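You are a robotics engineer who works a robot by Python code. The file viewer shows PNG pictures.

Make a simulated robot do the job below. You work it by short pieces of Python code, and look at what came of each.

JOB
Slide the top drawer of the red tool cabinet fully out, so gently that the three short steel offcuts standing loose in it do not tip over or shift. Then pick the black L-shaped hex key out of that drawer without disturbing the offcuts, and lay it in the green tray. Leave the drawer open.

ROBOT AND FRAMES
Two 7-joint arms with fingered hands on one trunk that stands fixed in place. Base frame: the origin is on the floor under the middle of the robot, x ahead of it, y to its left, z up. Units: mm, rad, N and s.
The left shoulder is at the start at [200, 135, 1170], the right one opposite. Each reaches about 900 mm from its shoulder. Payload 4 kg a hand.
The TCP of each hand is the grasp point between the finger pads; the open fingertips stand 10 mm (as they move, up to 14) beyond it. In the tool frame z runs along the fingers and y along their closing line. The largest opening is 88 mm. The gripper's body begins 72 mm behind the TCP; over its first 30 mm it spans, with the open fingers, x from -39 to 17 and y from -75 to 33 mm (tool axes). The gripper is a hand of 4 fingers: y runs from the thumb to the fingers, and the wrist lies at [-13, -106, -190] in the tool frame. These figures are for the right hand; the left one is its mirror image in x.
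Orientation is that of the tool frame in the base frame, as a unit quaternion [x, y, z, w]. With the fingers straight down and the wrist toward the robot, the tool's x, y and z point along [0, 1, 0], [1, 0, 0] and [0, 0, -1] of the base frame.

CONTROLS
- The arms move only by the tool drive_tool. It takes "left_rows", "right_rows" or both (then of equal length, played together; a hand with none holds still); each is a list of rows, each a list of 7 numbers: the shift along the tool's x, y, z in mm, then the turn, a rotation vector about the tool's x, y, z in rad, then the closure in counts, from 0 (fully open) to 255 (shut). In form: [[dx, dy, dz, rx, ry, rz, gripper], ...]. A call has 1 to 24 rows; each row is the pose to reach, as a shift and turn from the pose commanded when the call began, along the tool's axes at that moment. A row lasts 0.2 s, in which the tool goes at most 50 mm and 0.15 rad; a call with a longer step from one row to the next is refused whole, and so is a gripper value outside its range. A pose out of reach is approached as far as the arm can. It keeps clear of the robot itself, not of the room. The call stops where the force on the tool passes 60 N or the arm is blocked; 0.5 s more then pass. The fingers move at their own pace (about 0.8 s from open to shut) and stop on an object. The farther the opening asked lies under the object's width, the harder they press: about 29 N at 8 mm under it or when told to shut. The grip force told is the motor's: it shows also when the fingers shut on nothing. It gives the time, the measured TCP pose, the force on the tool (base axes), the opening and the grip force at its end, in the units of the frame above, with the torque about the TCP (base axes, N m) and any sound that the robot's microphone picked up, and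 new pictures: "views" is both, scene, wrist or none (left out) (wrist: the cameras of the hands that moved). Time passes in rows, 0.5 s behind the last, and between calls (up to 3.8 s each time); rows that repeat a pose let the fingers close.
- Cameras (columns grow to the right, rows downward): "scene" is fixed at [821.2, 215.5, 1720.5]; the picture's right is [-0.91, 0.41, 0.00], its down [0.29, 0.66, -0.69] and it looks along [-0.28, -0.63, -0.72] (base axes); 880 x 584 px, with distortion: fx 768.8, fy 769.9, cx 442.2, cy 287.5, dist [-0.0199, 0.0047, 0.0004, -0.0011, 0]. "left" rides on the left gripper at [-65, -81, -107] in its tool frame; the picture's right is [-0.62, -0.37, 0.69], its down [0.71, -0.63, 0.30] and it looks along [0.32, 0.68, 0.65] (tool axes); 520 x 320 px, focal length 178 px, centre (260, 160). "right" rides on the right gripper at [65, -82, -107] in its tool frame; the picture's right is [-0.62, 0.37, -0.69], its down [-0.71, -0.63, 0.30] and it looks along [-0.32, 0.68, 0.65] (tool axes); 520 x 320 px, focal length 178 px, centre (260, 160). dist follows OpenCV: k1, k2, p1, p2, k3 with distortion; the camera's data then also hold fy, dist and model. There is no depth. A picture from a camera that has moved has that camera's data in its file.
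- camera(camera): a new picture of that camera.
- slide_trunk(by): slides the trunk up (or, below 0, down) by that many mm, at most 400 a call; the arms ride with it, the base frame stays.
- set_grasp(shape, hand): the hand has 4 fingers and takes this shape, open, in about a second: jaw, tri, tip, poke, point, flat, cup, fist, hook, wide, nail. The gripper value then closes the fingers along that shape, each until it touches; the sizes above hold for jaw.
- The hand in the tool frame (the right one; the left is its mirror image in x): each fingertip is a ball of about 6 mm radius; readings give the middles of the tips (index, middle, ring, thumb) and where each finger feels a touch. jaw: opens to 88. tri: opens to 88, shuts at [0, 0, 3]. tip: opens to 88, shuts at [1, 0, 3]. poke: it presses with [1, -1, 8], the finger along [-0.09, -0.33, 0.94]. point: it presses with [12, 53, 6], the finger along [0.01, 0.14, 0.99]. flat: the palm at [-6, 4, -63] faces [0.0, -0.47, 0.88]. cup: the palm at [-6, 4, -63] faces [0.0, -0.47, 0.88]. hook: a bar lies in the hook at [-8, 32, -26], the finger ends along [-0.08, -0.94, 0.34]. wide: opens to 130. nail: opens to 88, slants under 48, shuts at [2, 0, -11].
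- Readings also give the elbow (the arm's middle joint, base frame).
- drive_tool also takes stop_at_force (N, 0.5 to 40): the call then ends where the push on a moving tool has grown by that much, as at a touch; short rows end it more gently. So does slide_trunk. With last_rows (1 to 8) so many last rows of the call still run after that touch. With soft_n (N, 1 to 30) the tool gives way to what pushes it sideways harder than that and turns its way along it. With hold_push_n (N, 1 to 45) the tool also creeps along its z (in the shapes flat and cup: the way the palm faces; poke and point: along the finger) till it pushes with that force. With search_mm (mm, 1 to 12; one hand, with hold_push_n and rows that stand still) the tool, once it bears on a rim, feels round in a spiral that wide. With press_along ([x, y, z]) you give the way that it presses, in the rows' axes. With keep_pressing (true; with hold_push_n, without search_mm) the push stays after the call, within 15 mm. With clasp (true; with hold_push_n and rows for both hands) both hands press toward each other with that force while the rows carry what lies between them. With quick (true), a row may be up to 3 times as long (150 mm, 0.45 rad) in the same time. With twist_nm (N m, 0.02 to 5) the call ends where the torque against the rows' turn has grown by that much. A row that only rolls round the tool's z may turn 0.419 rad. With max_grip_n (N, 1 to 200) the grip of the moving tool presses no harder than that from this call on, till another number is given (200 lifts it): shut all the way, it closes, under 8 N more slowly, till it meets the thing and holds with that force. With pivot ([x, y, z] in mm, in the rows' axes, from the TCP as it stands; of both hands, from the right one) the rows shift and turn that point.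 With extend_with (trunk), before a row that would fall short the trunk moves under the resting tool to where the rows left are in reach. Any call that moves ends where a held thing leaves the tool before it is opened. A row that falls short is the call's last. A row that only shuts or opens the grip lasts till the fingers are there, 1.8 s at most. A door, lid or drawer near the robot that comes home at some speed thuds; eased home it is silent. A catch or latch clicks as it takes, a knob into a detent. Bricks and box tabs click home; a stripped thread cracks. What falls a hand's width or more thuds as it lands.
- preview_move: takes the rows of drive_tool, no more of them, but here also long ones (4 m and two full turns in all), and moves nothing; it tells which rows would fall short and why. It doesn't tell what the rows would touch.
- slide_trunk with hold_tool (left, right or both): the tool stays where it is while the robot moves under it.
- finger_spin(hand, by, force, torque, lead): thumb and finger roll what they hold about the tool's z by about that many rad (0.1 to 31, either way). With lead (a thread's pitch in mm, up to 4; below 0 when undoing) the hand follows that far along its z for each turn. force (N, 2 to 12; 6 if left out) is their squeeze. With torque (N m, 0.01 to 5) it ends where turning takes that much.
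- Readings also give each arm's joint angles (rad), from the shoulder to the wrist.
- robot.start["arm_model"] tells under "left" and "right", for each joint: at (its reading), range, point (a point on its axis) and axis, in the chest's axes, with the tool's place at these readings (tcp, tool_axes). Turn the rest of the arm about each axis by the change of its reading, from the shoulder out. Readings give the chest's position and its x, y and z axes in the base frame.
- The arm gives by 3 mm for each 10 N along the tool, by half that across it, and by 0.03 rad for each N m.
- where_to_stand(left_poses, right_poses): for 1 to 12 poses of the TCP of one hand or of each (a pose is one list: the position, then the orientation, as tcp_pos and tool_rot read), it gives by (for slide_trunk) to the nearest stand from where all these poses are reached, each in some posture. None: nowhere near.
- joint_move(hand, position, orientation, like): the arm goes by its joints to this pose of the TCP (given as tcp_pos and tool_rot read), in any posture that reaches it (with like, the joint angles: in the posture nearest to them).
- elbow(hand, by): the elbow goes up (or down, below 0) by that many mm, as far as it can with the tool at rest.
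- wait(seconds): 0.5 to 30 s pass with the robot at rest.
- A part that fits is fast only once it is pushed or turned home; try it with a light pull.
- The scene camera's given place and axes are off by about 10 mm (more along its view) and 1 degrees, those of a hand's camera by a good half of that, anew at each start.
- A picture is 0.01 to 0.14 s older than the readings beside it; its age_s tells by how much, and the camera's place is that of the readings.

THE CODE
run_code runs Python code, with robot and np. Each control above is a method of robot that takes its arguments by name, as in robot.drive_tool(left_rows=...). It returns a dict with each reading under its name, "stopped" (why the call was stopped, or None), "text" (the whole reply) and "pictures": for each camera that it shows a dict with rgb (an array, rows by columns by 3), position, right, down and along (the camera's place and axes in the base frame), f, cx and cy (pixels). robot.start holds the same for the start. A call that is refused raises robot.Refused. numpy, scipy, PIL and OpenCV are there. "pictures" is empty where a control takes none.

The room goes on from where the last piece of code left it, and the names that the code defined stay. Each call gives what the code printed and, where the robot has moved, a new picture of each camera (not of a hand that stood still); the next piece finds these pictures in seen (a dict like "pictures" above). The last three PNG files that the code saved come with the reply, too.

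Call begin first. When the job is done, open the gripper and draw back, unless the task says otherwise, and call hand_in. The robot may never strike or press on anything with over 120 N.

Request:
begin()

```text
The code runs in /workdir/runs/start0.
time_s: 0.0
left_tcp_pos: [618.6, -9.6, 1239.5]
left_tool_rot: [0.707, 0.707, -0.001, -0.001]
left_force: [-0.2, 0.4, 0.5]
left_wrist_torque: [0.0, 0.01, 0.02]
left_gripper_width: 87.4
left_grasp_force: 0.1
left_shape: jaw
left_fingertips: [[-5.7, 49.5, 1.7], [9.3, 50.3, 2.8], [23.6, 50.6, -0.5], [-1.2, -49.9, 0.6]]
left_joint angles: [-0.356, -0.014, 0.04, 2.018, -0.442, 0.576, 0.7]
left_elbow: [231.2, 119.7, 1529.0]
right_tcp_pos: [347.0, -482.6, 1165.8]
right_tool_rot: [0.707, 0.707, -0.001, 0.0]
right_force: [0.2, 0.1, -0.1]
right_wrist_torque: [0.01, -0.04, 0.0]
right_gripper_width: 87.5
right_grasp_force: 0.0
right_shape: jaw
right_fingertips: [[4.6, 48.7, 2.0], [-9.6, 49.7, 3.1], [-22.6, 49.8, 0.4], [-0.3, -50.5, 0.9]]
right_joint angles: [1.466, 0.136, 0.005, 2.087, 0.787, 1.004, -1.93]
right_elbow: [210.5, -221.1, 1521.2]
trunk travel left (down, up): [-625.0, 145.0]
chest position: [202.0, -0.8, 1168.3]
chest axes: [[1.0, 0.0, -0.001], [0.0, 1.0, 0.0003], [0.001, -0.0003, 1.0]]
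at 0 s; pictures: scene, right, left
```

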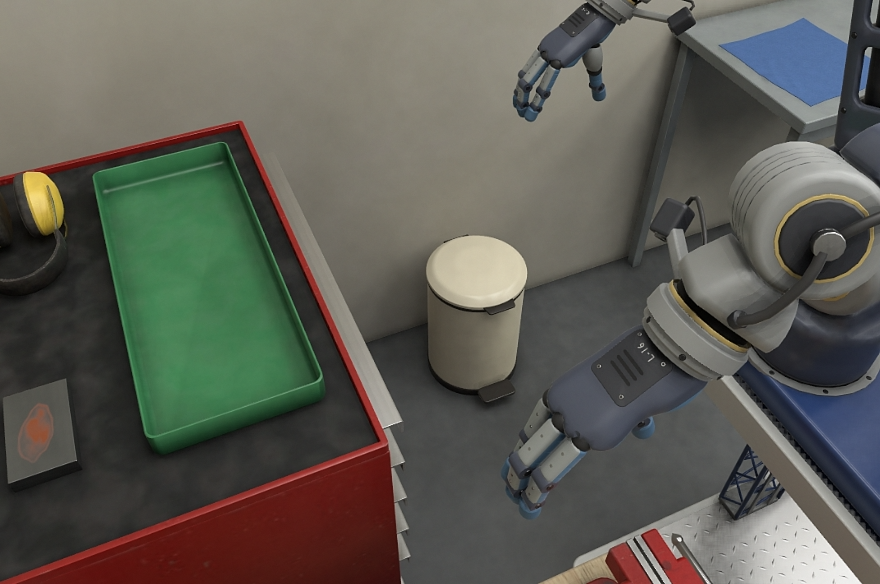

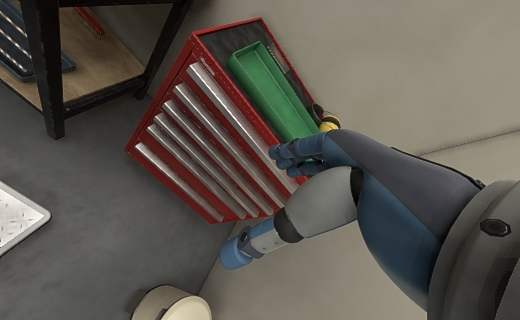

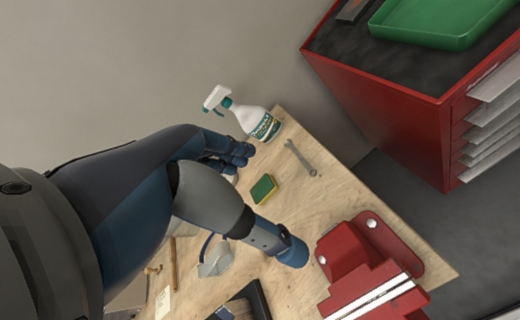

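```python
import numpy as np, cv2, json
from PIL import Image
from scipy.spatial.transform import Rotation as R
S=robot.start
print(S.keys())
for k,p in S['pictures'].items():
    print(k,{a:(np.round(b,4).tolist() if a!='rgb' and not isinstance(b,str) else (b if a!='rgb' else b.shape)) for a,b in p.items()})
    im=Image.fromarray(p['rgb']); s=2 if k=='scene' else 3
    im.resize((im.width*s,im.height*s),Image.LANCZOS).save(f'{k}0.png')
print(json.dumps(S['arm_model'],default=lambda o:np.array(o).tolist()))
```

```text
dict_keys(['stopped', 'text', 'time_s', 'left_tcp_pos', 'left_tool_rot', 'left_force', 'left_wrist_torque', 'left_gripper_width', 'left_grasp_force', 'left_shape', 'left_fingertips', 'left_joint angles', 'left_elbow', 'right_tcp_pos', 'right_tool_rot', 'right_force', 'right_wrist_torque', 'right_gripper_width', 'right_grasp_force', 'right_shape', 'right_fingertips', 'right_joint angles', 'right_elbow', 'trunk travel left (down, up)', 'chest position', 'chest axes', 'pictures', 'arm_model'])
scene {'position': [821.2, 215.5, 1720.5], 'right': [-0.9132, 0.4074, 0.0], 'down': [0.2936, 0.6581, -0.6933], 'along': [-0.2825, -0.6331, -0.7206], 'f': 768.8, 'cx': 442.2, 'cy': 287.5, 'fy': 769.9, 'dist': [-0.0199, 0.0047, 0.0004, -0.0011, 0.0], 'model': 'radial', 'age_s': 0.028, 'rgb': (584, 880, 3)}
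right {'position': [264.7, -418.8, 1273.8], 'right': [0.3691, -0.6198, 0.6926], 'down': [-0.6305, -0.7144, -0.3033], 'along': [0.6827, -0.3247, -0.6546], 'f': 178.5, 'cx': 260.0, 'cy': 160.0, 'age_s': 0.044, 'rgb': (320, 520, 3)}
left {'position': [537.8, -72.6, 1346.7], 'right': [-0.3689, -0.6195, -0.6929], 'down': [-0.6298, 0.7149, -0.3039], 'along': [0.6836, 0.3243, -0.6538], 'f': 178.5, 'cx': 260.0, 'cy': 160.0, 'age_s': 0.024, 'rgb': (320, 520, 3)}
{"left": {"at": [-0.3564, -0.01379, 0.04049, 2.01795, -0.44122, 0.57509, 0.70075], "range": [[-2.16421, 2.16421], [-1.46608, 2.05949], [-2.56563, 2.56563], [0.03491, 2.56563], [-2.86234, 2.86234], [-2.00713, 2.00713], [-3.00197, 3.00197]], "point": [[-1.0, 135.3, -149.6], [-1.2, 135.4, 0.4], [-2.7, 136.0, 108.5], [27.9, 122.9, 361.3], [127.9, 81.0, 352.1], [309.9, 4.8, 261.0], [352.1, 4.8, 205.2]], "axis": [[-0.001, 0.0003, 1.0], [0.3489, 0.9372, 0.0], [0.0139, -0.0051, -0.9999], [0.3866, 0.9222, 0.0006], [-0.8375, 0.3508, 0.419], [0.5145, 0.7645, 0.3883], [-0.6026, 0.0003, 0.798]], "slides": [false, false, false, false, false, false, false], "tcp": [416.0, -7.9, 71.4], "tool_axes": [[0.0, 1.0, -0.0004], [1.0, 0.0, 0.001], [0.001, -0.0004, -1.0]]}, "right": {"at": [1.46677, 0.13666, 0.00559, 2.08741, 0.78784, 1.00269, -1.92981], "range": [[-2.16421, 2.16421], [-1.46608, 2.05949], [-2.56563, 2.56563], [0.03491, 2.56563], [-2.86234, 2.86234], [-2.00713, 2.00713], [-3.00197, 3.00197]], "point": [[-1.0, -134.7, -149.5], [-1.2, -134.6, 0.5], [0.2, -149.2, 107.6], [7.5, -219.8, 352.6], [18.9, -322.9, 319.8], [38.0, -494.4, 187.8], [80.2, -494.5, 132.0]], "axis": [[0.001, -0.0003, -1.0], [0.9946, 0.1038, 0.001], [0.0131, -0.1351, 0.9907], [0.994, 0.1093, 0.0018], [0.0879, -0.7895, -0.6075], [0.7472, -0.351, 0.5643], [0.6026, -0.0004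, -0.798]], "slides": [false, false, false, false, false, false, false], "tcp": [144.1, -481.9, -1.9], "tool_axes": [[0.0, 1.0, -0.0005], [1.0, 0.0, 0.001], [0.001, -0.0005, -1.0]]}}
at 0 s; pictures: scene0.png, right0.png, left0.png
```

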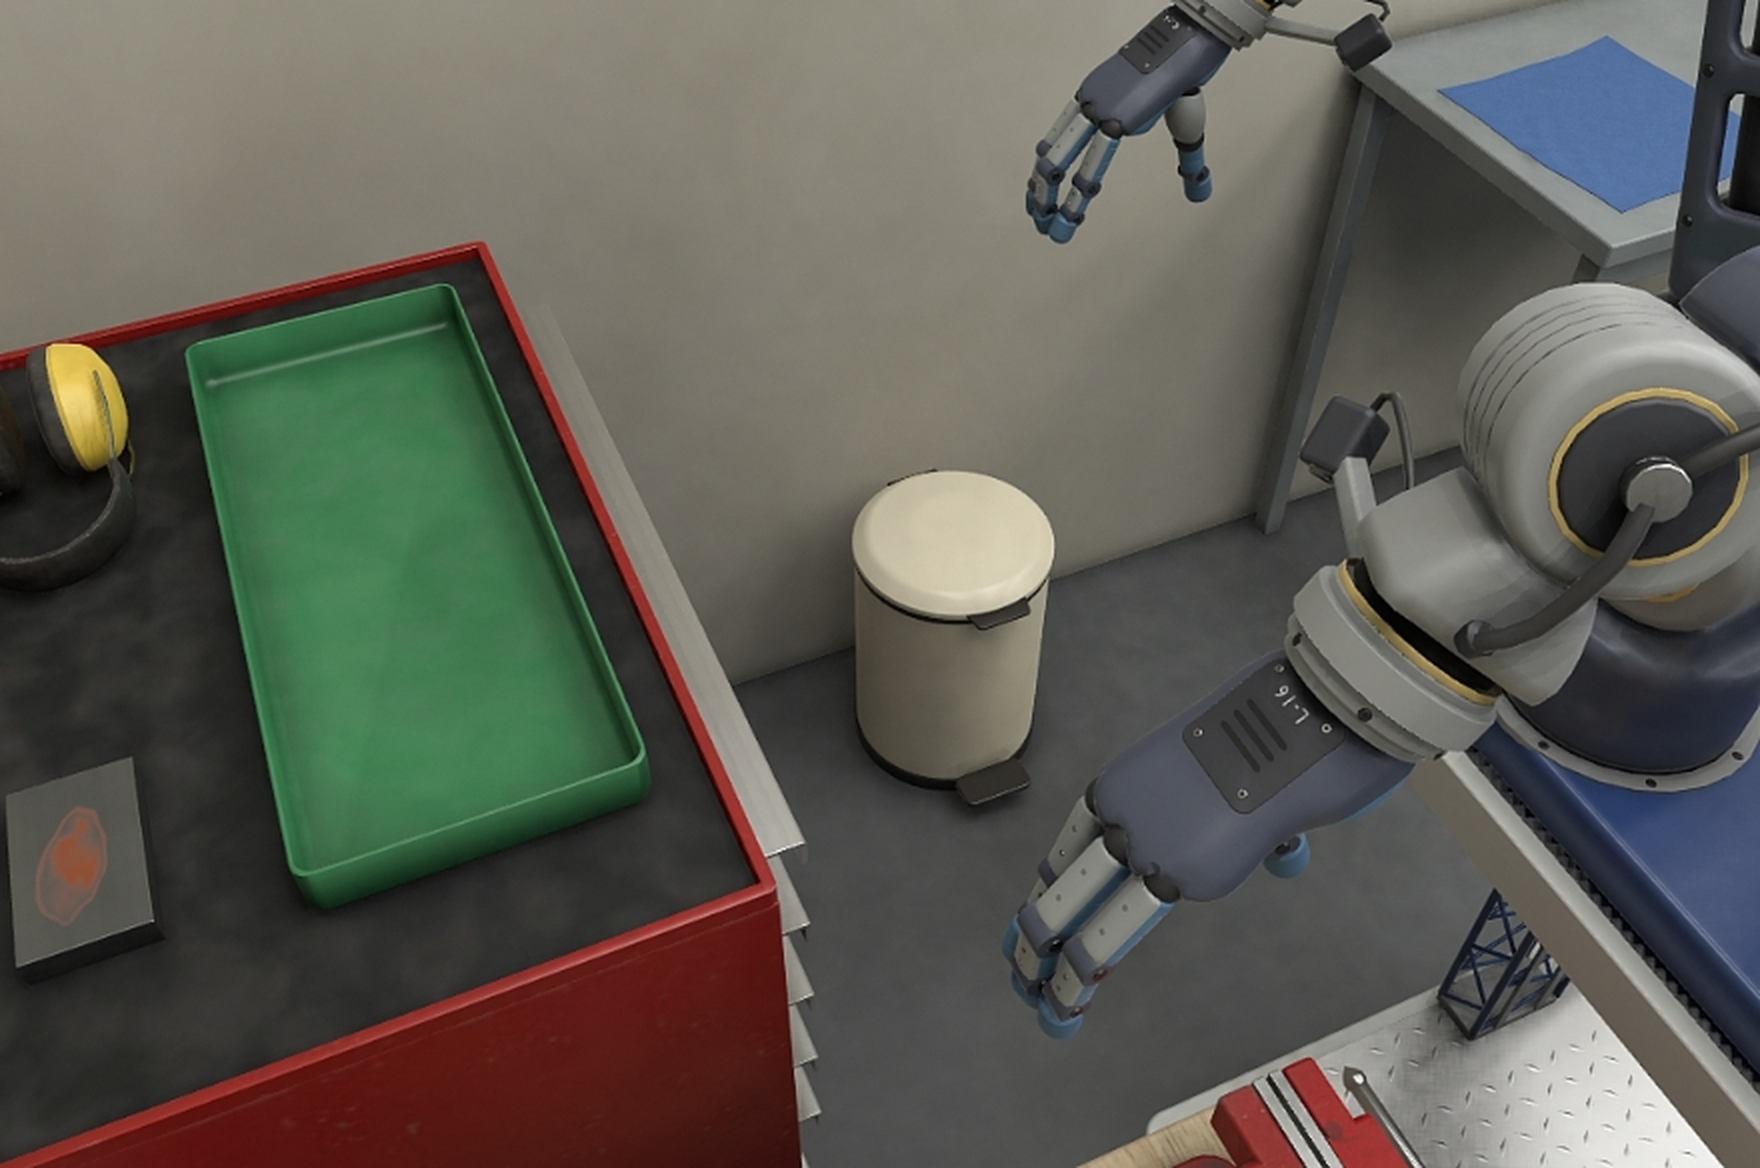

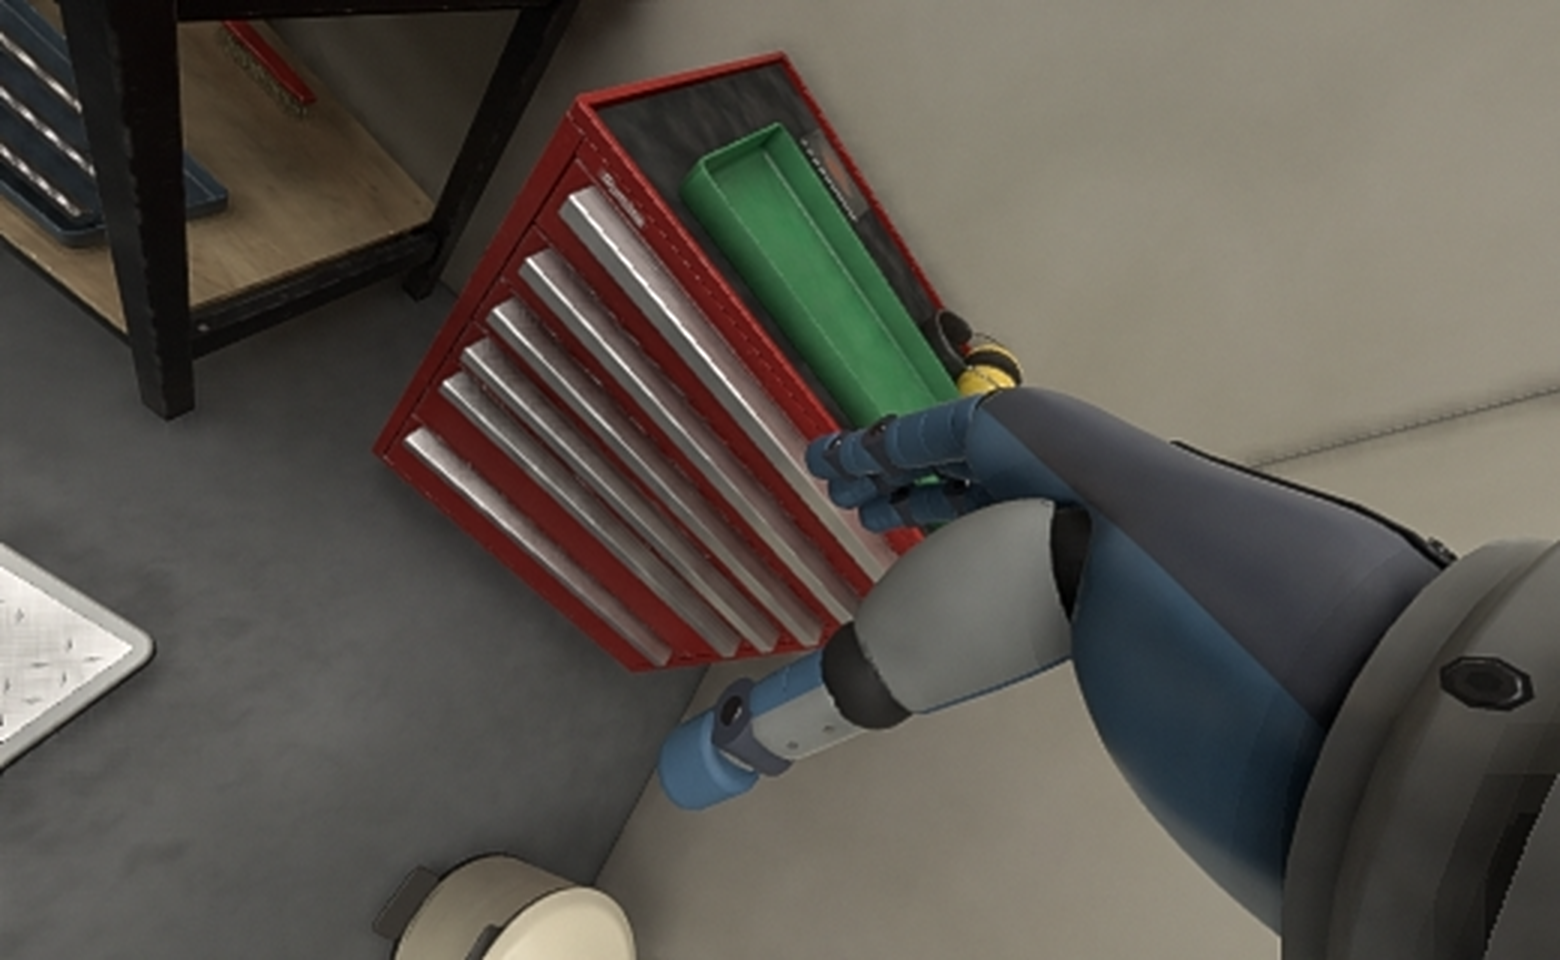

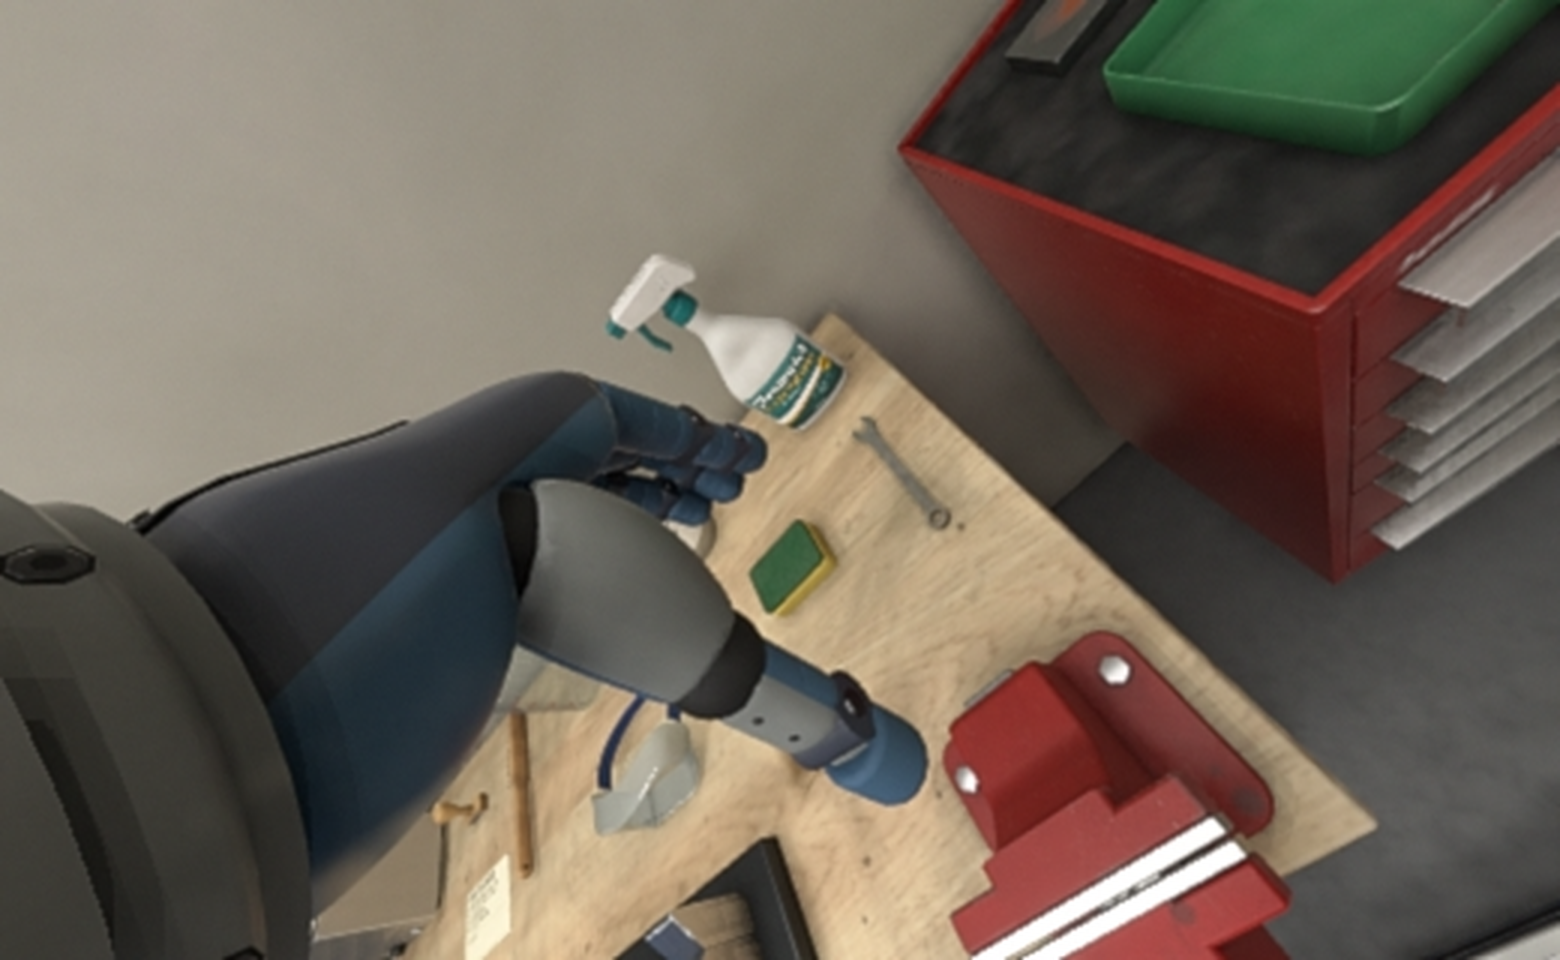

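```python
def ray(p,u,v):
    f=p['f']; fy=p.get('fy',f)
    if 'dist' in p and p['dist'] is not None:
        K=np.array([[f,0,p['cx']],[0,fy,p['cy']],[0,0,1.]])
        x,y=cv2.undistortPoints(np.array([[[u,v]]],float),K,np.array(p['dist'],float))[0,0]
    else: x,y=(u-p['cx'])/f,(v-p['cy'])/fy
    d=np.array(p['right'])*x+np.array(p['down'])*y+np.array(p['along'])
    return np.array(p['position'],float),d/np.linalg.norm(d)
def proj(p,X):
    X=np.atleast_2d(np.array(X,float))-np.array(p['position'])
    M=np.array([p['right'],p['down'],p['along']]); c=X@M.T
    f=p['f']; fy=p.get('fy',f)
    K=np.array([[f,0,p['cx']],[0,fy,p['cy']],[0,0,1.]])
    d=np.array(p['dist'],float) if p.get('dist') is not None else np.zeros(5)
    return cv2.projectPoints(c,np.zeros(3),np.zeros(3),K,d)[0][:,0]
def tri(obs):
    A=np.zeros((3,3));b=np.zeros(3);rs=[]
    for p,u,v in obs:
        o,d=ray(p,u,v);M=np.eye(3)-np.outer(d,d);A+=M;b+=M@o;rs.append((o,M))
    X=np.linalg.solve(A,b)
    return X.round(1),[round(float(np.linalg.norm(M@(X-o))),1) for o,M in rs]
def onplane(p,u,v,val,ax=2):
    o,d=ray(p,u,v);return (o+d*(val-o[ax])/d[ax]).round(1)
P0=S['pictures'];sc,r0,l0=P0['scene'],P0['right'],P0['left']
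print('FL top',tri([(sc,772/2,886/2),(r0,582/3,97/3),(l0,1322/3,308/3)]))
print('BL top',tri([(r0,783/3,54/3),(l0,900/3,148/3)]))
print('FL bottom',tri([(r0,374/3,452/3),(l0,1337/3,582/3)]))
print('handle L front',tri([(sc,803/2,843/2),(r0,570/3,197/3),(l0,1466/3,306/3)]))
print('handle L back',tri([(r0,594/3,186/3),(l0,1400/3,286/3)]))
print('tray FL',tri([(sc,641/2,762/2),(r0,697/3,160/3),(l0,1390/3,106/3)]))
print('tray BL',tri([(sc,297/2,872/2),(r0,778/3,125/3),(l0,1106/3,72/3)]))
```

```text
FL top (array([ 689. , -237.4,  977. ]), [4.8, 4.3, 7.7])
BL top (array([1159.2, -235.6,  961.6]), [3.8, 3.8])
FL bottom (array([ 696.1, -233.9,  112.4]), [4.3, 4.3])
handle L front (array([ 654.3, -283.3,  932.3]), [7.2, 3.3, 9.1])
handle L back (array([ 693.4, -281.1,  923.1]), [3.9, 3.9])
tray FL (array([ 732.6, -325.6, 1004.4]), [7.0, 1.7, 7.1])
tray BL (array([ 924.9, -328. , 1002. ]), [10.3, 1.9, 9.4])
at 0 s; pictures: none, as the robot has not moved
```

```python
for z in (970,977,985):
    print(z,'FL',onplane(sc,772/2,886/2,z),'FR',onplane(sc,484/2,242/2,z), 'side pt',onplane(sc,0,1165/2,z),'far side',onplane(sc,0,354/2,z))
for z in (925,932):
    print('handle',onplane(sc,803/2,843/2,z),onplane(sc,547/2,304/2,z))
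for uv in [(641,762),(297,872),(452,285),(187,350)]:
    print('tray',onplane(sc,uv[0]/2,uv[1]/2,1004))
print('bin',onplane(sc,955/2,790/2,0),onplane(sc,953/2,540/2,400))
print('wall',onplane(sc,740/2,683/2,0),onplane(sc,1250/2,518/2,0))
def crop(p,box,s,name):
    im=Image.fromarray(p['rgb']).crop(box); im.resize((im.width*s,im.height*s),Image.BICUBIC).save(name)
crop(sc,(350,380,450,584),7,'a.png')
crop(l0,(420,40,520,200),8,'b.png')
crop(r0,(140,20,280,160),9,'c.png')
```

```text
970 FL [ 684.8 -246.5  970. ] FR [ 679.1 -945.   970. ] side pt [1094.  -251.7  970. ] far side [1066.5 -950.   970. ]
977 FL [ 686.1 -242.2  977. ] FR [ 680.4 -934.2  977. ] side pt [1091.5 -247.4  977. ] far side [1064.2 -939.1  977. ]
985 FL [ 687.5 -237.3  985. ] FR [ 681.9 -921.8  985. ] side pt [1088.6 -242.4  985. ] far side [1061.6 -926.7  985. ]
handle [ 648.1 -295.2  925. ] [ 643.5 -899.2  925. ]
handle [ 649.6 -290.7  932. ] [ 645.  -889.4  932. ]
tray [ 730.2 -334.4 1004. ]
tray [ 925.  -339.4 1004. ]
tray [ 723.1 -843.9 1004. ]
tray [ 925.2 -843.8 1004. ]
bin [ 224.6 -884.1    0. ] [ 203.1 -964.6  400. ]
wall [  427.2 -1182.9     0. ] [ -443.9 -1172.2     0. ]
at 0 s; pictures: a.png, b.png, c.png
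```

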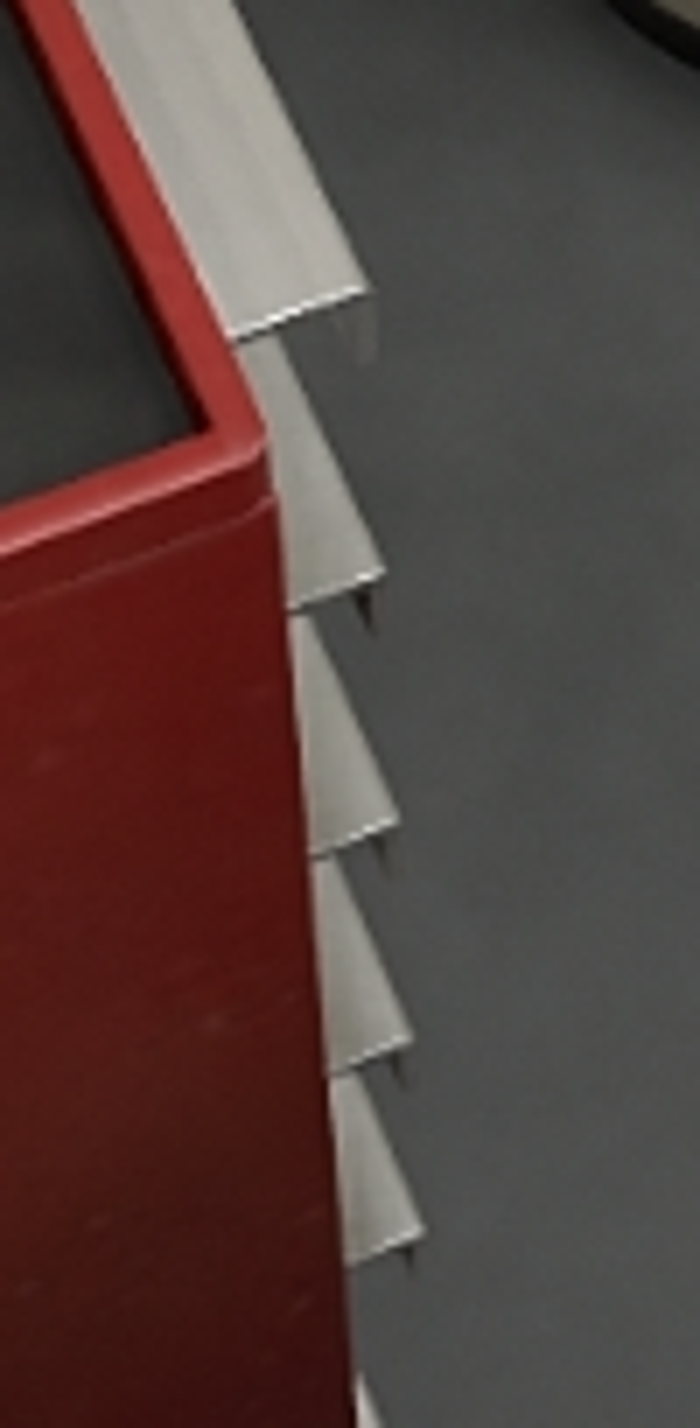

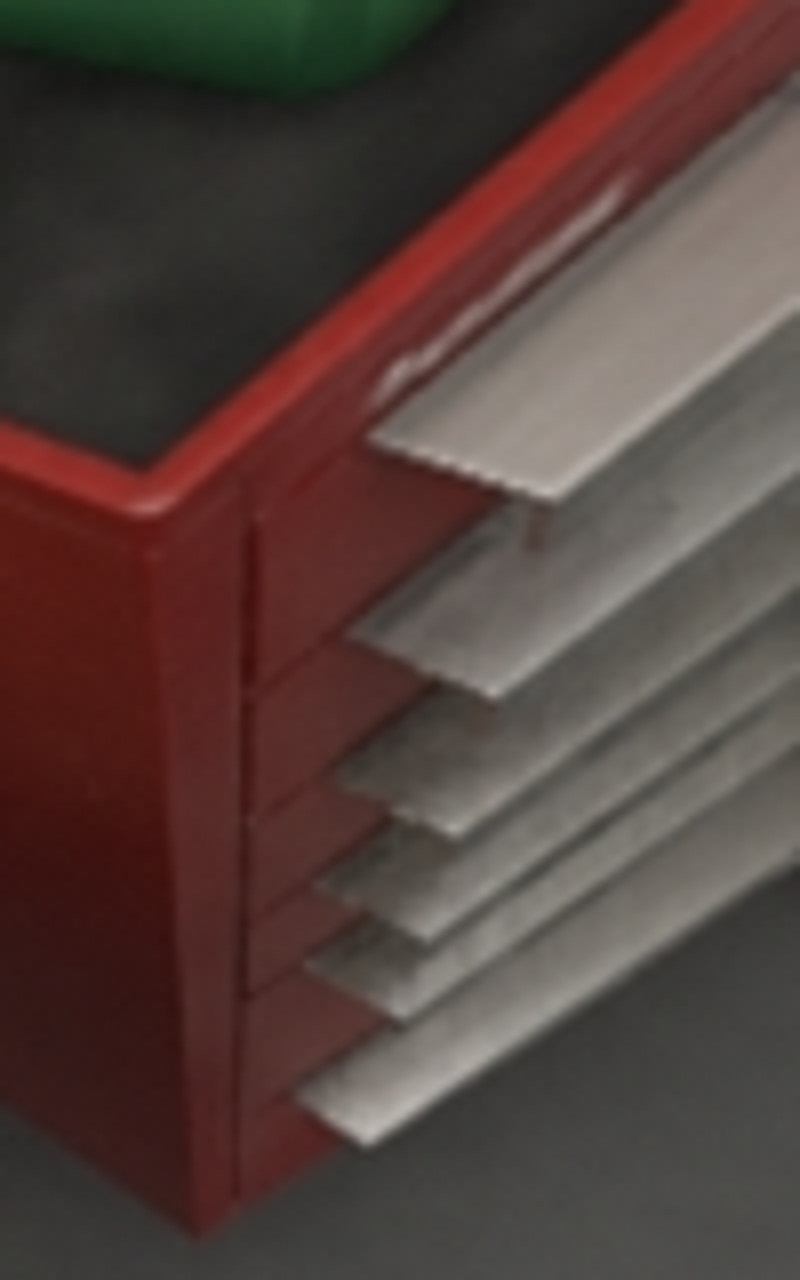

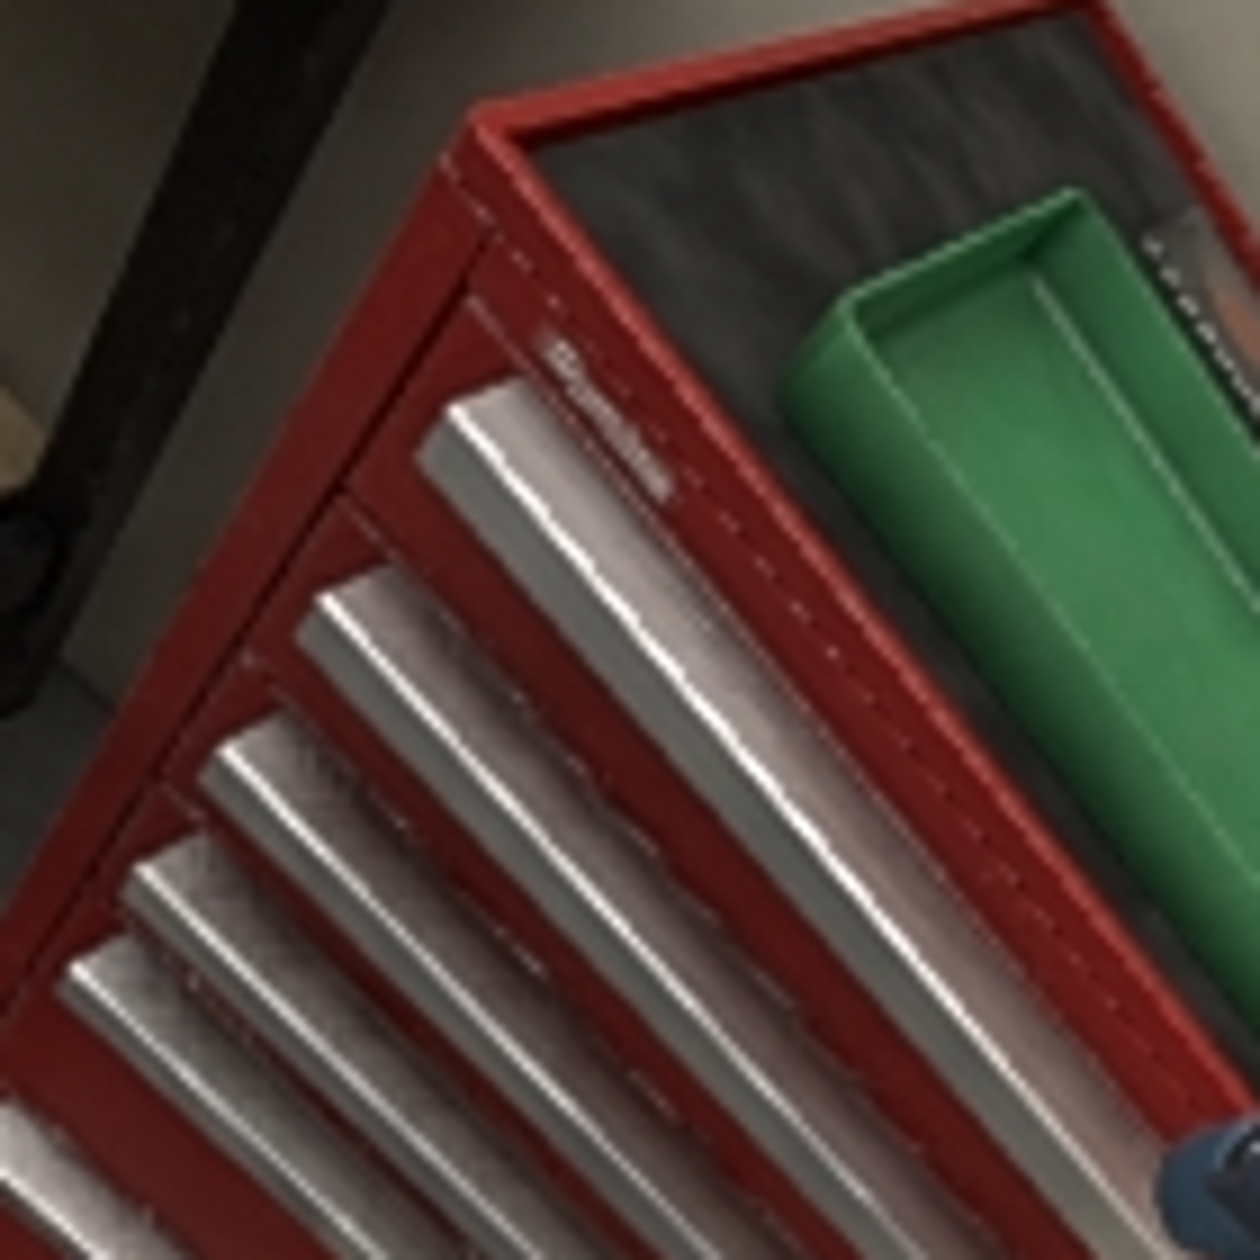

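```python
print('vise',tri([(sc,1290/2,1070/2),(l0,1225/3,830/3)]))
for z in (850,900): print('bench',z,onplane(l0,1376/3,825/3,z),onplane(l0,832/3,315/3,z))
print('grey table',onplane(sc,1345/2,60/2,750),onplane(sc,1605/2,248/2,750),'leg',onplane(sc,1268/2,530/2,0))
ST=dict(S)
def upd(r):
    global ST
    for k,v in r.items():
        if k!='pictures': ST[k]=v
    return r
def pose(h): return np.array(ST[h+'_tcp_pos'],float),R.from_quat(ST[h+'_tool_rot'])
def frame(z,y):
    z=np.array(z,float);z/=np.linalg.norm(z);y=np.array(y,float);y-=z*(y@z);y/=np.linalg.norm(y)
    return R.from_matrix(np.column_stack([np.cross(y,z),y,z]))
def palm_up(a):
    a=np.radians(a);return frame([np.cos(a),0,-np.sin(a)],[-np.sin(a),0,-np.cos(a)])
def palm_dn(a):
    a=np.radians(a);return frame([np.cos(a),0,-np.sin(a)],[np.sin(a),0,np.cos(a)])
def P7(p,r): return list(map(float,p))+list(map(float,r.as_quat()))
for nm,fn in (('up',palm_up),('dn',palm_dn)):
  for a in (-20,0,20):
    for y in (-450,-590):
        r=robot.where_to_stand(right_poses=[P7([x,y,915],fn(a)) for x in (675,550,450,350,250)])
        print(nm,a,y,r['text'][:150])
```

```text
vise (array([ 524.4,  -10.4, 1053.3]), [8.2, 8.2])
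bench 850 [497.1 -43.4 850. ] [1204.2  -37.9  850. ]
bench 900 [501.2 -46.3 900. ] [1137.1  -41.4  900. ]
grey table [ -485.2 -1240.8   750. ] [-494.9 -770.6  750. ] leg [ -454.9 -1137.1     0. ]
up -20 -450 by: 0.0
up -20 -590 by: 0.0
up 0 -450 by: 0.0
up 0 -590 by: 0.0
up 20 -450 by: 0.0
up 20 -590 by: 0.0
dn -20 -450 by: -200.0
dn -20 -590 by: -300.0
dn 0 -450 by: -100.0
dn 0 -590 by: -300.0
dn 20 -450 by: 0.0
dn 20 -590 by: -200.0
at 0 s; pictures: scene
```

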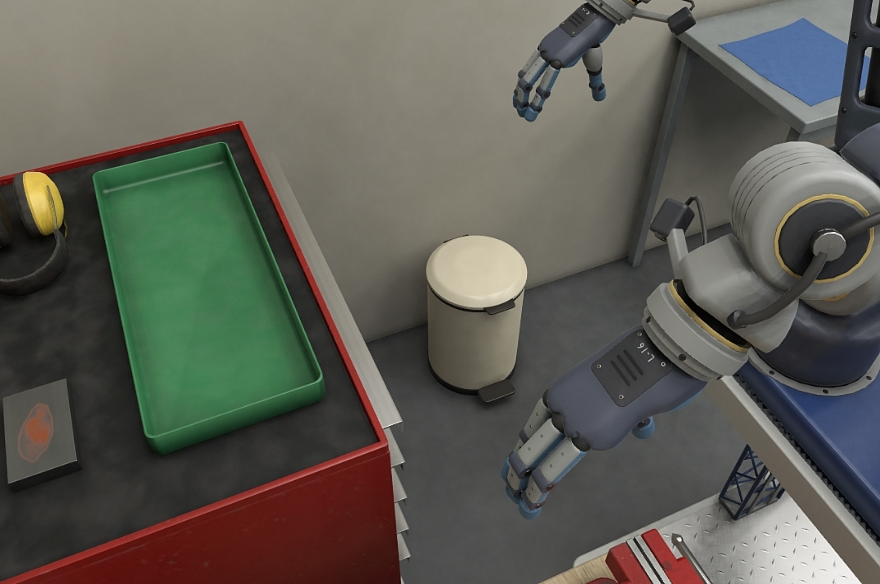

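```python
from scipy.optimize import least_squares
AM=S['arm_model']
def fk(h,q,chest=None,pts=False):
    m=AM[h];chest=np.array(ST['chest position']) if chest is None else np.array(chest)
    Rm=np.eye(3);t=np.zeros(3);J=[]
    for i in range(7):
        p=np.array(m['point'][i]);a=np.array(m['axis'][i]);a=a/np.linalg.norm(a)
        J.append(Rm@p+t+chest)
        Ri=R.from_rotvec(a*(q[i]-m['at'][i])).as_matrix()
        t=t+Rm@(p-Ri@p);Rm=Rm@Ri
    pos=Rm@np.array(m['tcp'])+t+chest
    rot=R.from_matrix(Rm@np.array(m['tool_axes']).T)
    return (pos,rot,np.array(J)) if pts else (pos,rot)
def ik(h,p,r,q0,w=0.5,chest=None):
    rg=np.array(AM[h]['range']);q0=np.clip(q0,rg[:,0]+.031,rg[:,1]-.031)
    def f(q):
        a,b=fk(h,q,chest);return np.r_[a-p,300*(b*r.inv()).as_rotvec(),w*(q-q0)]
    s=least_squares(f,q0,bounds=(rg[:,0]+.03,rg[:,1]-.03),max_nfev=60)
    return s.x,np.linalg.norm(s.fun[:6])
def margin(h,q):
    rg=np.array(AM[h]['range']);return np.minimum(q-rg[:,0],rg[:,1]-q).min()
print(fk('right',np.array(ST['right_joint angles']))[0])
rng=np.random.default_rng(0);rg=np.array(AM['right']['range'])
np.set_printoptions(suppress=True,precision=2,linewidth=160)
sol=[]
for i in range(40):
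    q,e=ik('right',np.array([670,-590,915.]),palm_up(0),rng.uniform(rg[:,0],rg[:,1]))
    if e<1:
        qq=q;mm=margin('right',q);em=0
        for x in (600,520,440,360,280,230):
            qq,e=ik('right',np.array([x,-590,915.]),palm_up(0),qq);mm=min(mm,margin('right',qq));em=max(em,e)
        sol.append((mm,em,q,qq))
for mm,em,q,qq in sorted(sol,key=lambda s:-s[0])[:14]:
    print(round(mm,2),round(em,1),q,fk('right',q,pts=True)[2][3].round(),qq,fk('right',qq,pts=True)[2][3].round())
```

```text
[ 346.12339629 -482.52058846 1166.73046407]
0.52 0.0 [ 0.83  1.16 -0.26  1.53  1.85  0.92  0.66] [ 425. -397. 1281.] [ 1.49  1.18 -0.57  1.75  1.41  1.48  0.19] [ 207. -481. 1278.]
0.5 0.0 [1.01 1.14 0.   1.53 1.72 0.75 0.61] [ 383. -425. 1287.] [ 1.66  1.1  -0.34  1.75  1.26  1.3   0.24] [ 158. -470. 1301.]
0.35 0.0 [ 0.69  1.21 -0.48  1.53  1.97  1.07  0.72] [ 459. -370. 1266.] [ 1.36  1.27 -0.77  1.75  1.54  1.66  0.17] [ 248. -486. 1249.]
0.33 0.0 [1.17 1.16 0.25 1.53 1.57 0.58 0.59] [ 342. -450. 1282.] [ 1.83  1.07 -0.11  1.75  1.11  1.14  0.31] [ 110. -456. 1311.]
0.32 0.0 [ 0.67  1.22 -0.51  1.53  1.99  1.1   0.73] [ 463. -367. 1263.] [ 1.35  1.29 -0.79  1.75  1.55  1.68  0.17] [ 254. -486. 1243.]
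0.14 0.0 [ 1.13  1.15  0.18  1.53 -1.53 -0.62 -2.55] [ 353. -443. 1284.] [ 1.79  1.07 -0.17  1.75 -1.99 -1.18 -2.86] [ 123. -460. 1309.]
0.14 0.0 [ 1.11  1.14  0.15  1.53 -1.51 -0.65 -2.55] [ 358. -441. 1285.] [ 1.77  1.08 -0.2   1.75 -1.97 -1.2  -2.87] [ 129. -462. 1308.]
0.14 0.0 [ 1.34  1.22  0.51  1.53 -1.78 -0.39 -2.51] [ 297. -472. 1263.] [ 2.03  1.07  0.14  1.75 -2.23 -0.98 -2.72] [  58. -437. 1310.]
0.13 0.0 [ 1.34  1.22  0.51  1.53 -1.79 -0.39 -2.51] [ 297. -472. 1263.] [ 2.03  1.07  0.14  1.75 -2.23 -0.98 -2.72] [  58. -437. 1310.]
0.12 0.0 [ 1.08  1.14  0.11  1.53 -1.48 -0.68 -2.55] [ 365. -436. 1286.] [ 1.74  1.08 -0.24  1.75 -1.94 -1.23 -2.88] [ 137. -465. 1306.]
0.1 0.0 [ 1.37  1.23  0.55  1.53 -1.84 -0.36 -2.49] [ 289. -475. 1259.] [ 2.06  1.07  0.19  1.75 -2.27 -0.95 -2.69] [  49. -433. 1308.]
0.09 0.0 [ 1.    1.14 -0.02  1.53 -1.41 -0.76 -2.53] [ 386. -423. 1287.] [ 1.65  1.11 -0.36  1.75 -1.87 -1.31 -2.91] [ 161. -471. 1299.]
0.08 0.0 [1.38 1.24 0.57 1.53 1.28 0.35 0.66] [ 286. -476. 1257.] [2.08 1.08 0.21 1.75 0.85 0.94 0.46] [  44. -431. 1307.]
0.06 0.0 [ 0.85  1.15 -0.23  1.53 -1.3  -0.9  -2.49] [ 420. -400. 1283.] [ 1.51  1.17 -0.55  1.75 -1.75 -1.46 -2.95] [ 202. -480. 1281.]
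at 0 s; pictures: none, as the robot has not moved
```

```python
from scipy.spatial.transform import Slerp
print('lip',onplane(r0,140+450/9,20+410/9,652,0),onplane(r0,140+417/9,20+455/9,652,0),'2nd',onplane(r0,140+318/9,20+597/9,652,0))
GR={'left':0,'right':0}
def mkrows(h,ps,rs,gs):
    p0,r0_=pose(h);rows=[]
    for p,r,g in zip(ps,rs,gs):
        rows.append([float(x) for x in np.r_[r0_.inv().apply(p-p0),(r0_.inv()*r).as_rotvec(),g]])
    return rows
def show(h,r=None):
    p,q=pose(h)
    print(h,'t',ST['time_s'],'p',p,'q',np.round(q.as_quat(),3).tolist(),'F',ST[h+'_force'],'T',ST[h+'_wrist_torque'],'w',ST[h+'_gripper_width'],'gf',ST[h+'_grasp_force'],'stop',ST.get('stopped'))
def move(h,p=None,r=None,g=None,step=25,rstep=0.1,hold=0,quiet=False,**kw):
    p0,r0_=pose(h)
    p=p0 if p is None else np.array(p,float); r=r0_ if r is None else r
    if g is not None: GR[h]=g
    while True:
        p0,r0_=pose(h)
        n=int(max(1,np.ceil(np.linalg.norm(p-p0)/step),np.ceil((r*r0_.inv()).magnitude()/rstep)))
        m=min(n,24-hold);ts=np.arange(1,m+1)/n
        sl=Slerp([0,1],R.concatenate([r0_,r]))
        ps=[p0+(p-p0)*t for t in ts];rs=[sl(t) for t in ts]
        if m==n: ps+=[ps[-1]]*hold;rs+=[rs[-1]]*hold
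        res=upd(robot.drive_tool(**{h+'_rows':mkrows(h,ps,rs,[GR[h]]*len(ps))},**kw))
        if res['stopped'] or m==n: break
        if np.linalg.norm(pose(h)[0]-ps[-1])>15: print('fell short');break
    if not quiet: show(h)
    return res
def prev(h,p,r,n=8):
    p0,r0_=pose(h);sl=Slerp([0,1],R.concatenate([r0_,r]));ts=np.arange(1,n+1)/n
    print(robot.preview_move(**{h+'_rows':mkrows(h,[p0+(np.array(p)-p0)*t for t in ts],[sl(t) for t in ts],[GR[h]]*n)})['text'])
def cam(c): return robot.camera(camera=c)['pictures'][c]
def big(p,name,s=3):
    im=Image.fromarray(p['rgb']);im.resize((im.width*s,im.height*s),Image.BICUBIC).save(name)
prev('right',[540,-400,900],palm_dn(65))
```

```text
lip [ 652.  -287.1  933.5] [ 652.  -286.5  913. ] 2nd [ 652.  -285.6  841. ]
every row is in reach
right fingertips at the last pose, as now bent (base frame): [[584.0, -394.0, 921.0], [585.0, -408.0, 920.0], [584.0, -422.0, 923.0], [494.0, -399.0, 880.0]]
at 0 s; pictures: scene
```

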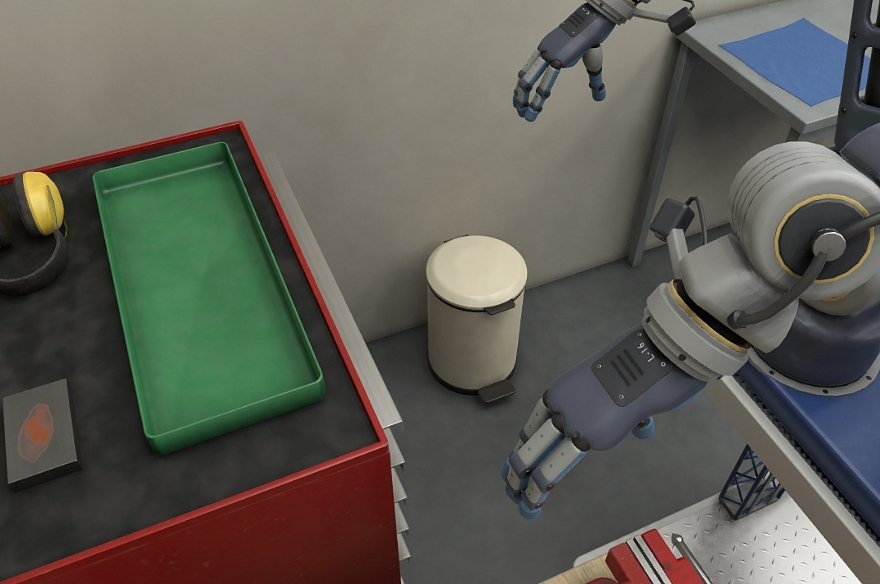

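```python
move('right',[540,-400,900],palm_dn(70))
print(ST['right_joint angles'],ST['chest position'])
r1=cam('right');big(r1,'a.png');s1=cam('scene')
```

```text
right t 4.0 p [ 538.9 -400.5  906.3] q [0.695, 0.698, 0.122, 0.122] F [0.2, 0.3, -0.4] T [0.02, -0.04, 0.0] w 87.5 gf 0.1 stop None
[0.695, 0.935, -0.349, 2.292, 2.166, 1.255, -3.012] [202.3, -0.8, 1168.6]
at 4 s; pictures: scene, right, a.png
```

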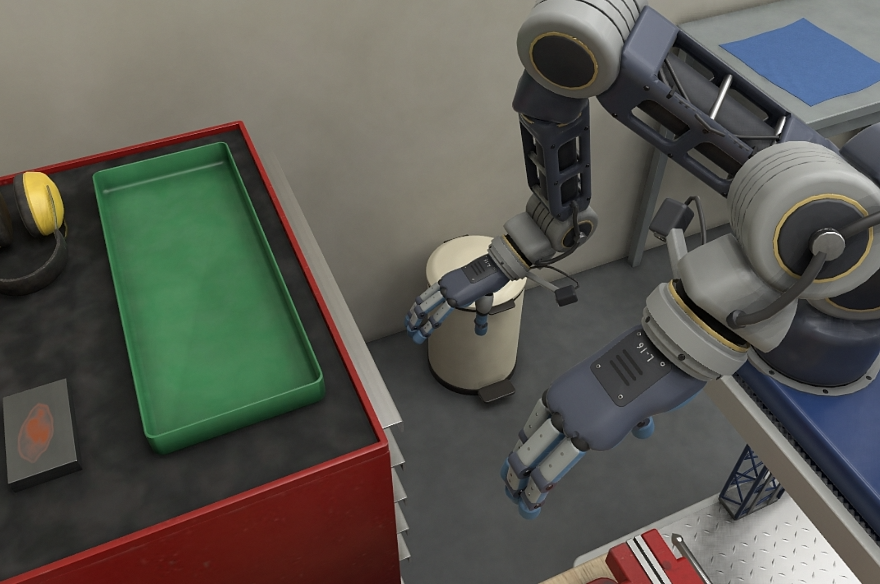

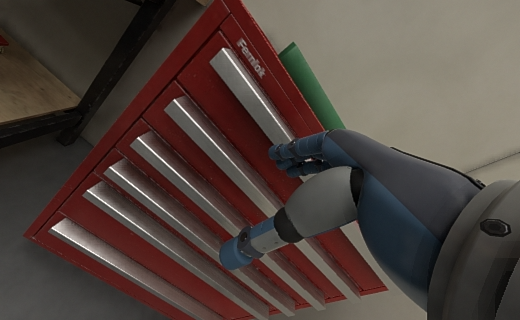

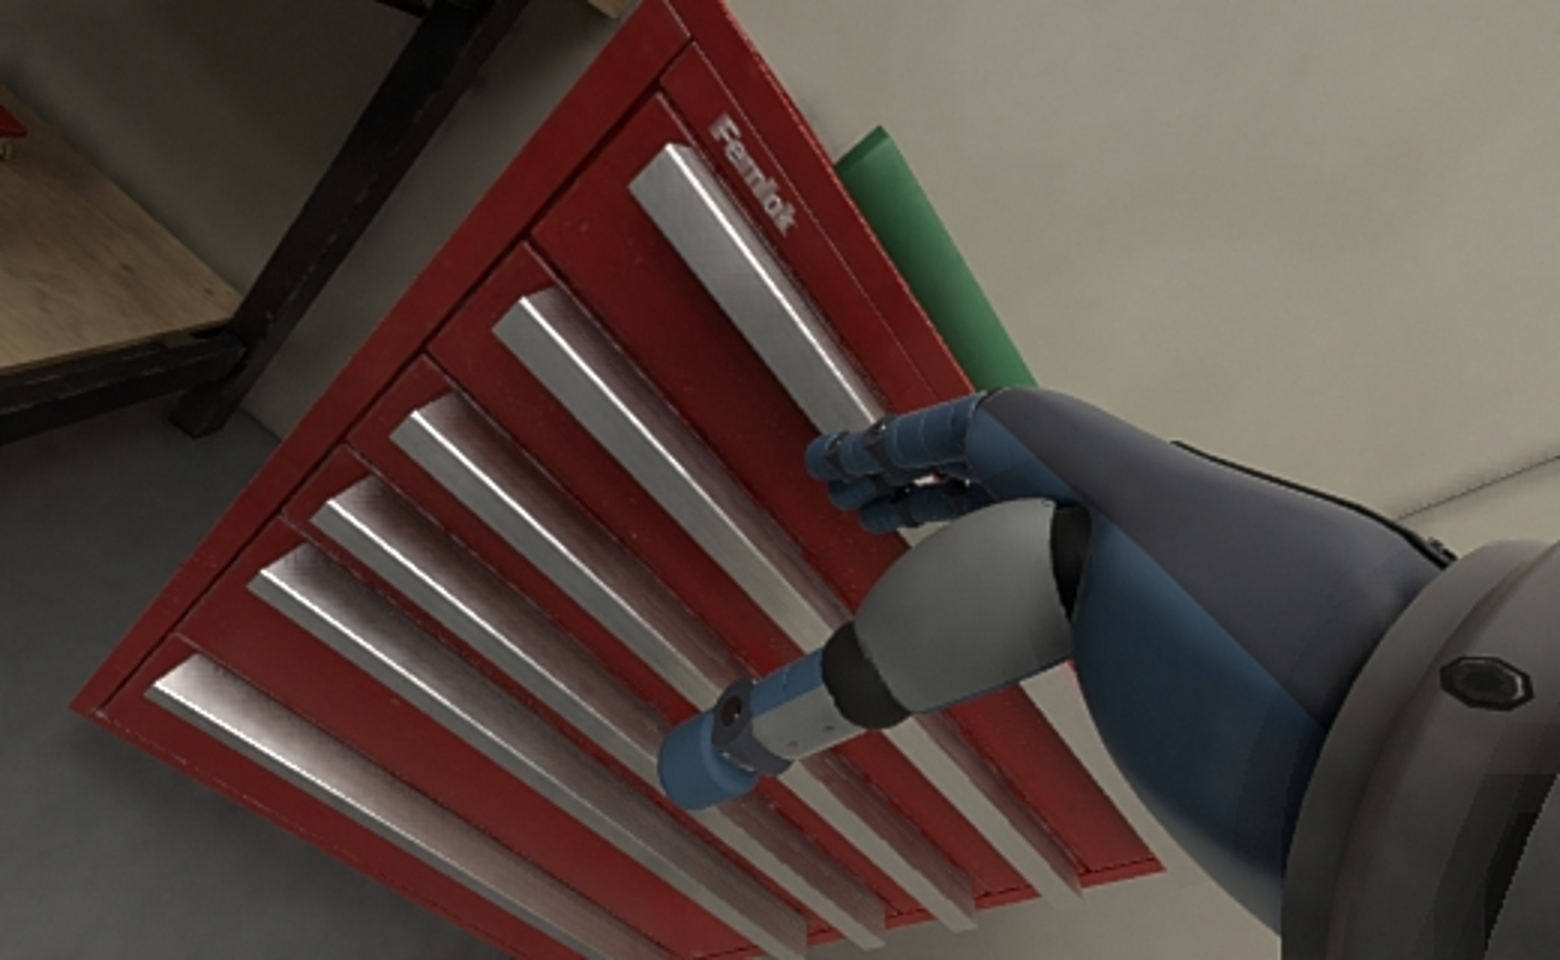

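```python
print(r1['position'])
print('handle top front',tri([(r0,140+450/9,20+410/9),(r1,669/3,144/3)]))
print('lip bottom',tri([(r0,140+417/9,20+455/9),(r1,628/3,187/3)]))
print('handle root',tri([(r0,140+522/9,20+377/9),(r1,692/3,148/3)]))
print('2nd top',tri([(r0,140+318/9,20+597/9),(r1,521/3,297/3)]))
print('drawer top L',tri([(r0,140+470/9,20+297/9),(r1,659/3,92/3)]))
print('drawer bot L',tri([(r0,140+343/9,20+492/9),(r1,529/3,237/3)]))
for x in (648,652,656):
    print(x,[onplane(r1,u/3,v/3,x,0) for u,v in [(669,144),(628,187),(521,297),(880,420),(812,432)]])
print([onplane(r1,u/3,v/3,692,0) for u,v in [(692,148),(659,92),(529,237)]])
print('tips in scene',proj(s1,pose('right')[0]+pose('right')[1].apply(ST['right_fingertips'])))
crop(s1,(390,250,520,360),8,'a.png')
```

```text
[ 424.2 -335.1  976.3]
handle top front (array([ 656. , -284.3,  930. ]), [1.4, 1.4])
lip bottom (array([ 659.5, -283. ,  906. ]), [1.0, 1.0])
handle root (array([ 689.8, -283.9,  930.2]), [1.2, 1.2])
2nd top (array([ 655.1, -283.3,  837.7]), [1.2, 1.2])
drawer top L (array([ 691.3, -260.3,  932.7]), [1.3, 1.3])
drawer bot L (array([ 688., -261.,  844.]), [1.3, 1.3])
648 [array([ 648. , -284.6,  931.8]), array([ 648. , -284.6,  909.6]), array([ 648. , -283.7,  842.2]), array([ 648. , -419.3,  933.7]), array([ 648. , -406.4,  905.7])]
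652 [array([ 652. , -283.7,  931. ]), array([ 652. , -283.7,  908.4]), array([ 652. , -282.8,  839.8]), array([ 652. , -420.8,  932.9]), array([ 652. , -407.7,  904.4])]
656 [array([ 656. , -282.8,  930.2]), array([ 656. , -282.8,  907.2]), array([ 656. , -281.9,  837.4]), array([ 656. , -422.3,  932.1]), array([ 656. , -409. ,  903.1])]
[array([ 692. , -282.2,  930. ]), array([ 692. , -258.7,  932.7]), array([ 692. , -258.5,  842. ])]
tips in scene [[417.08 349.44]
 [412.1  342.63]
 [408.91 334.5 ]
 [477.48 340.46]]
at 4 s; pictures: a.png
```

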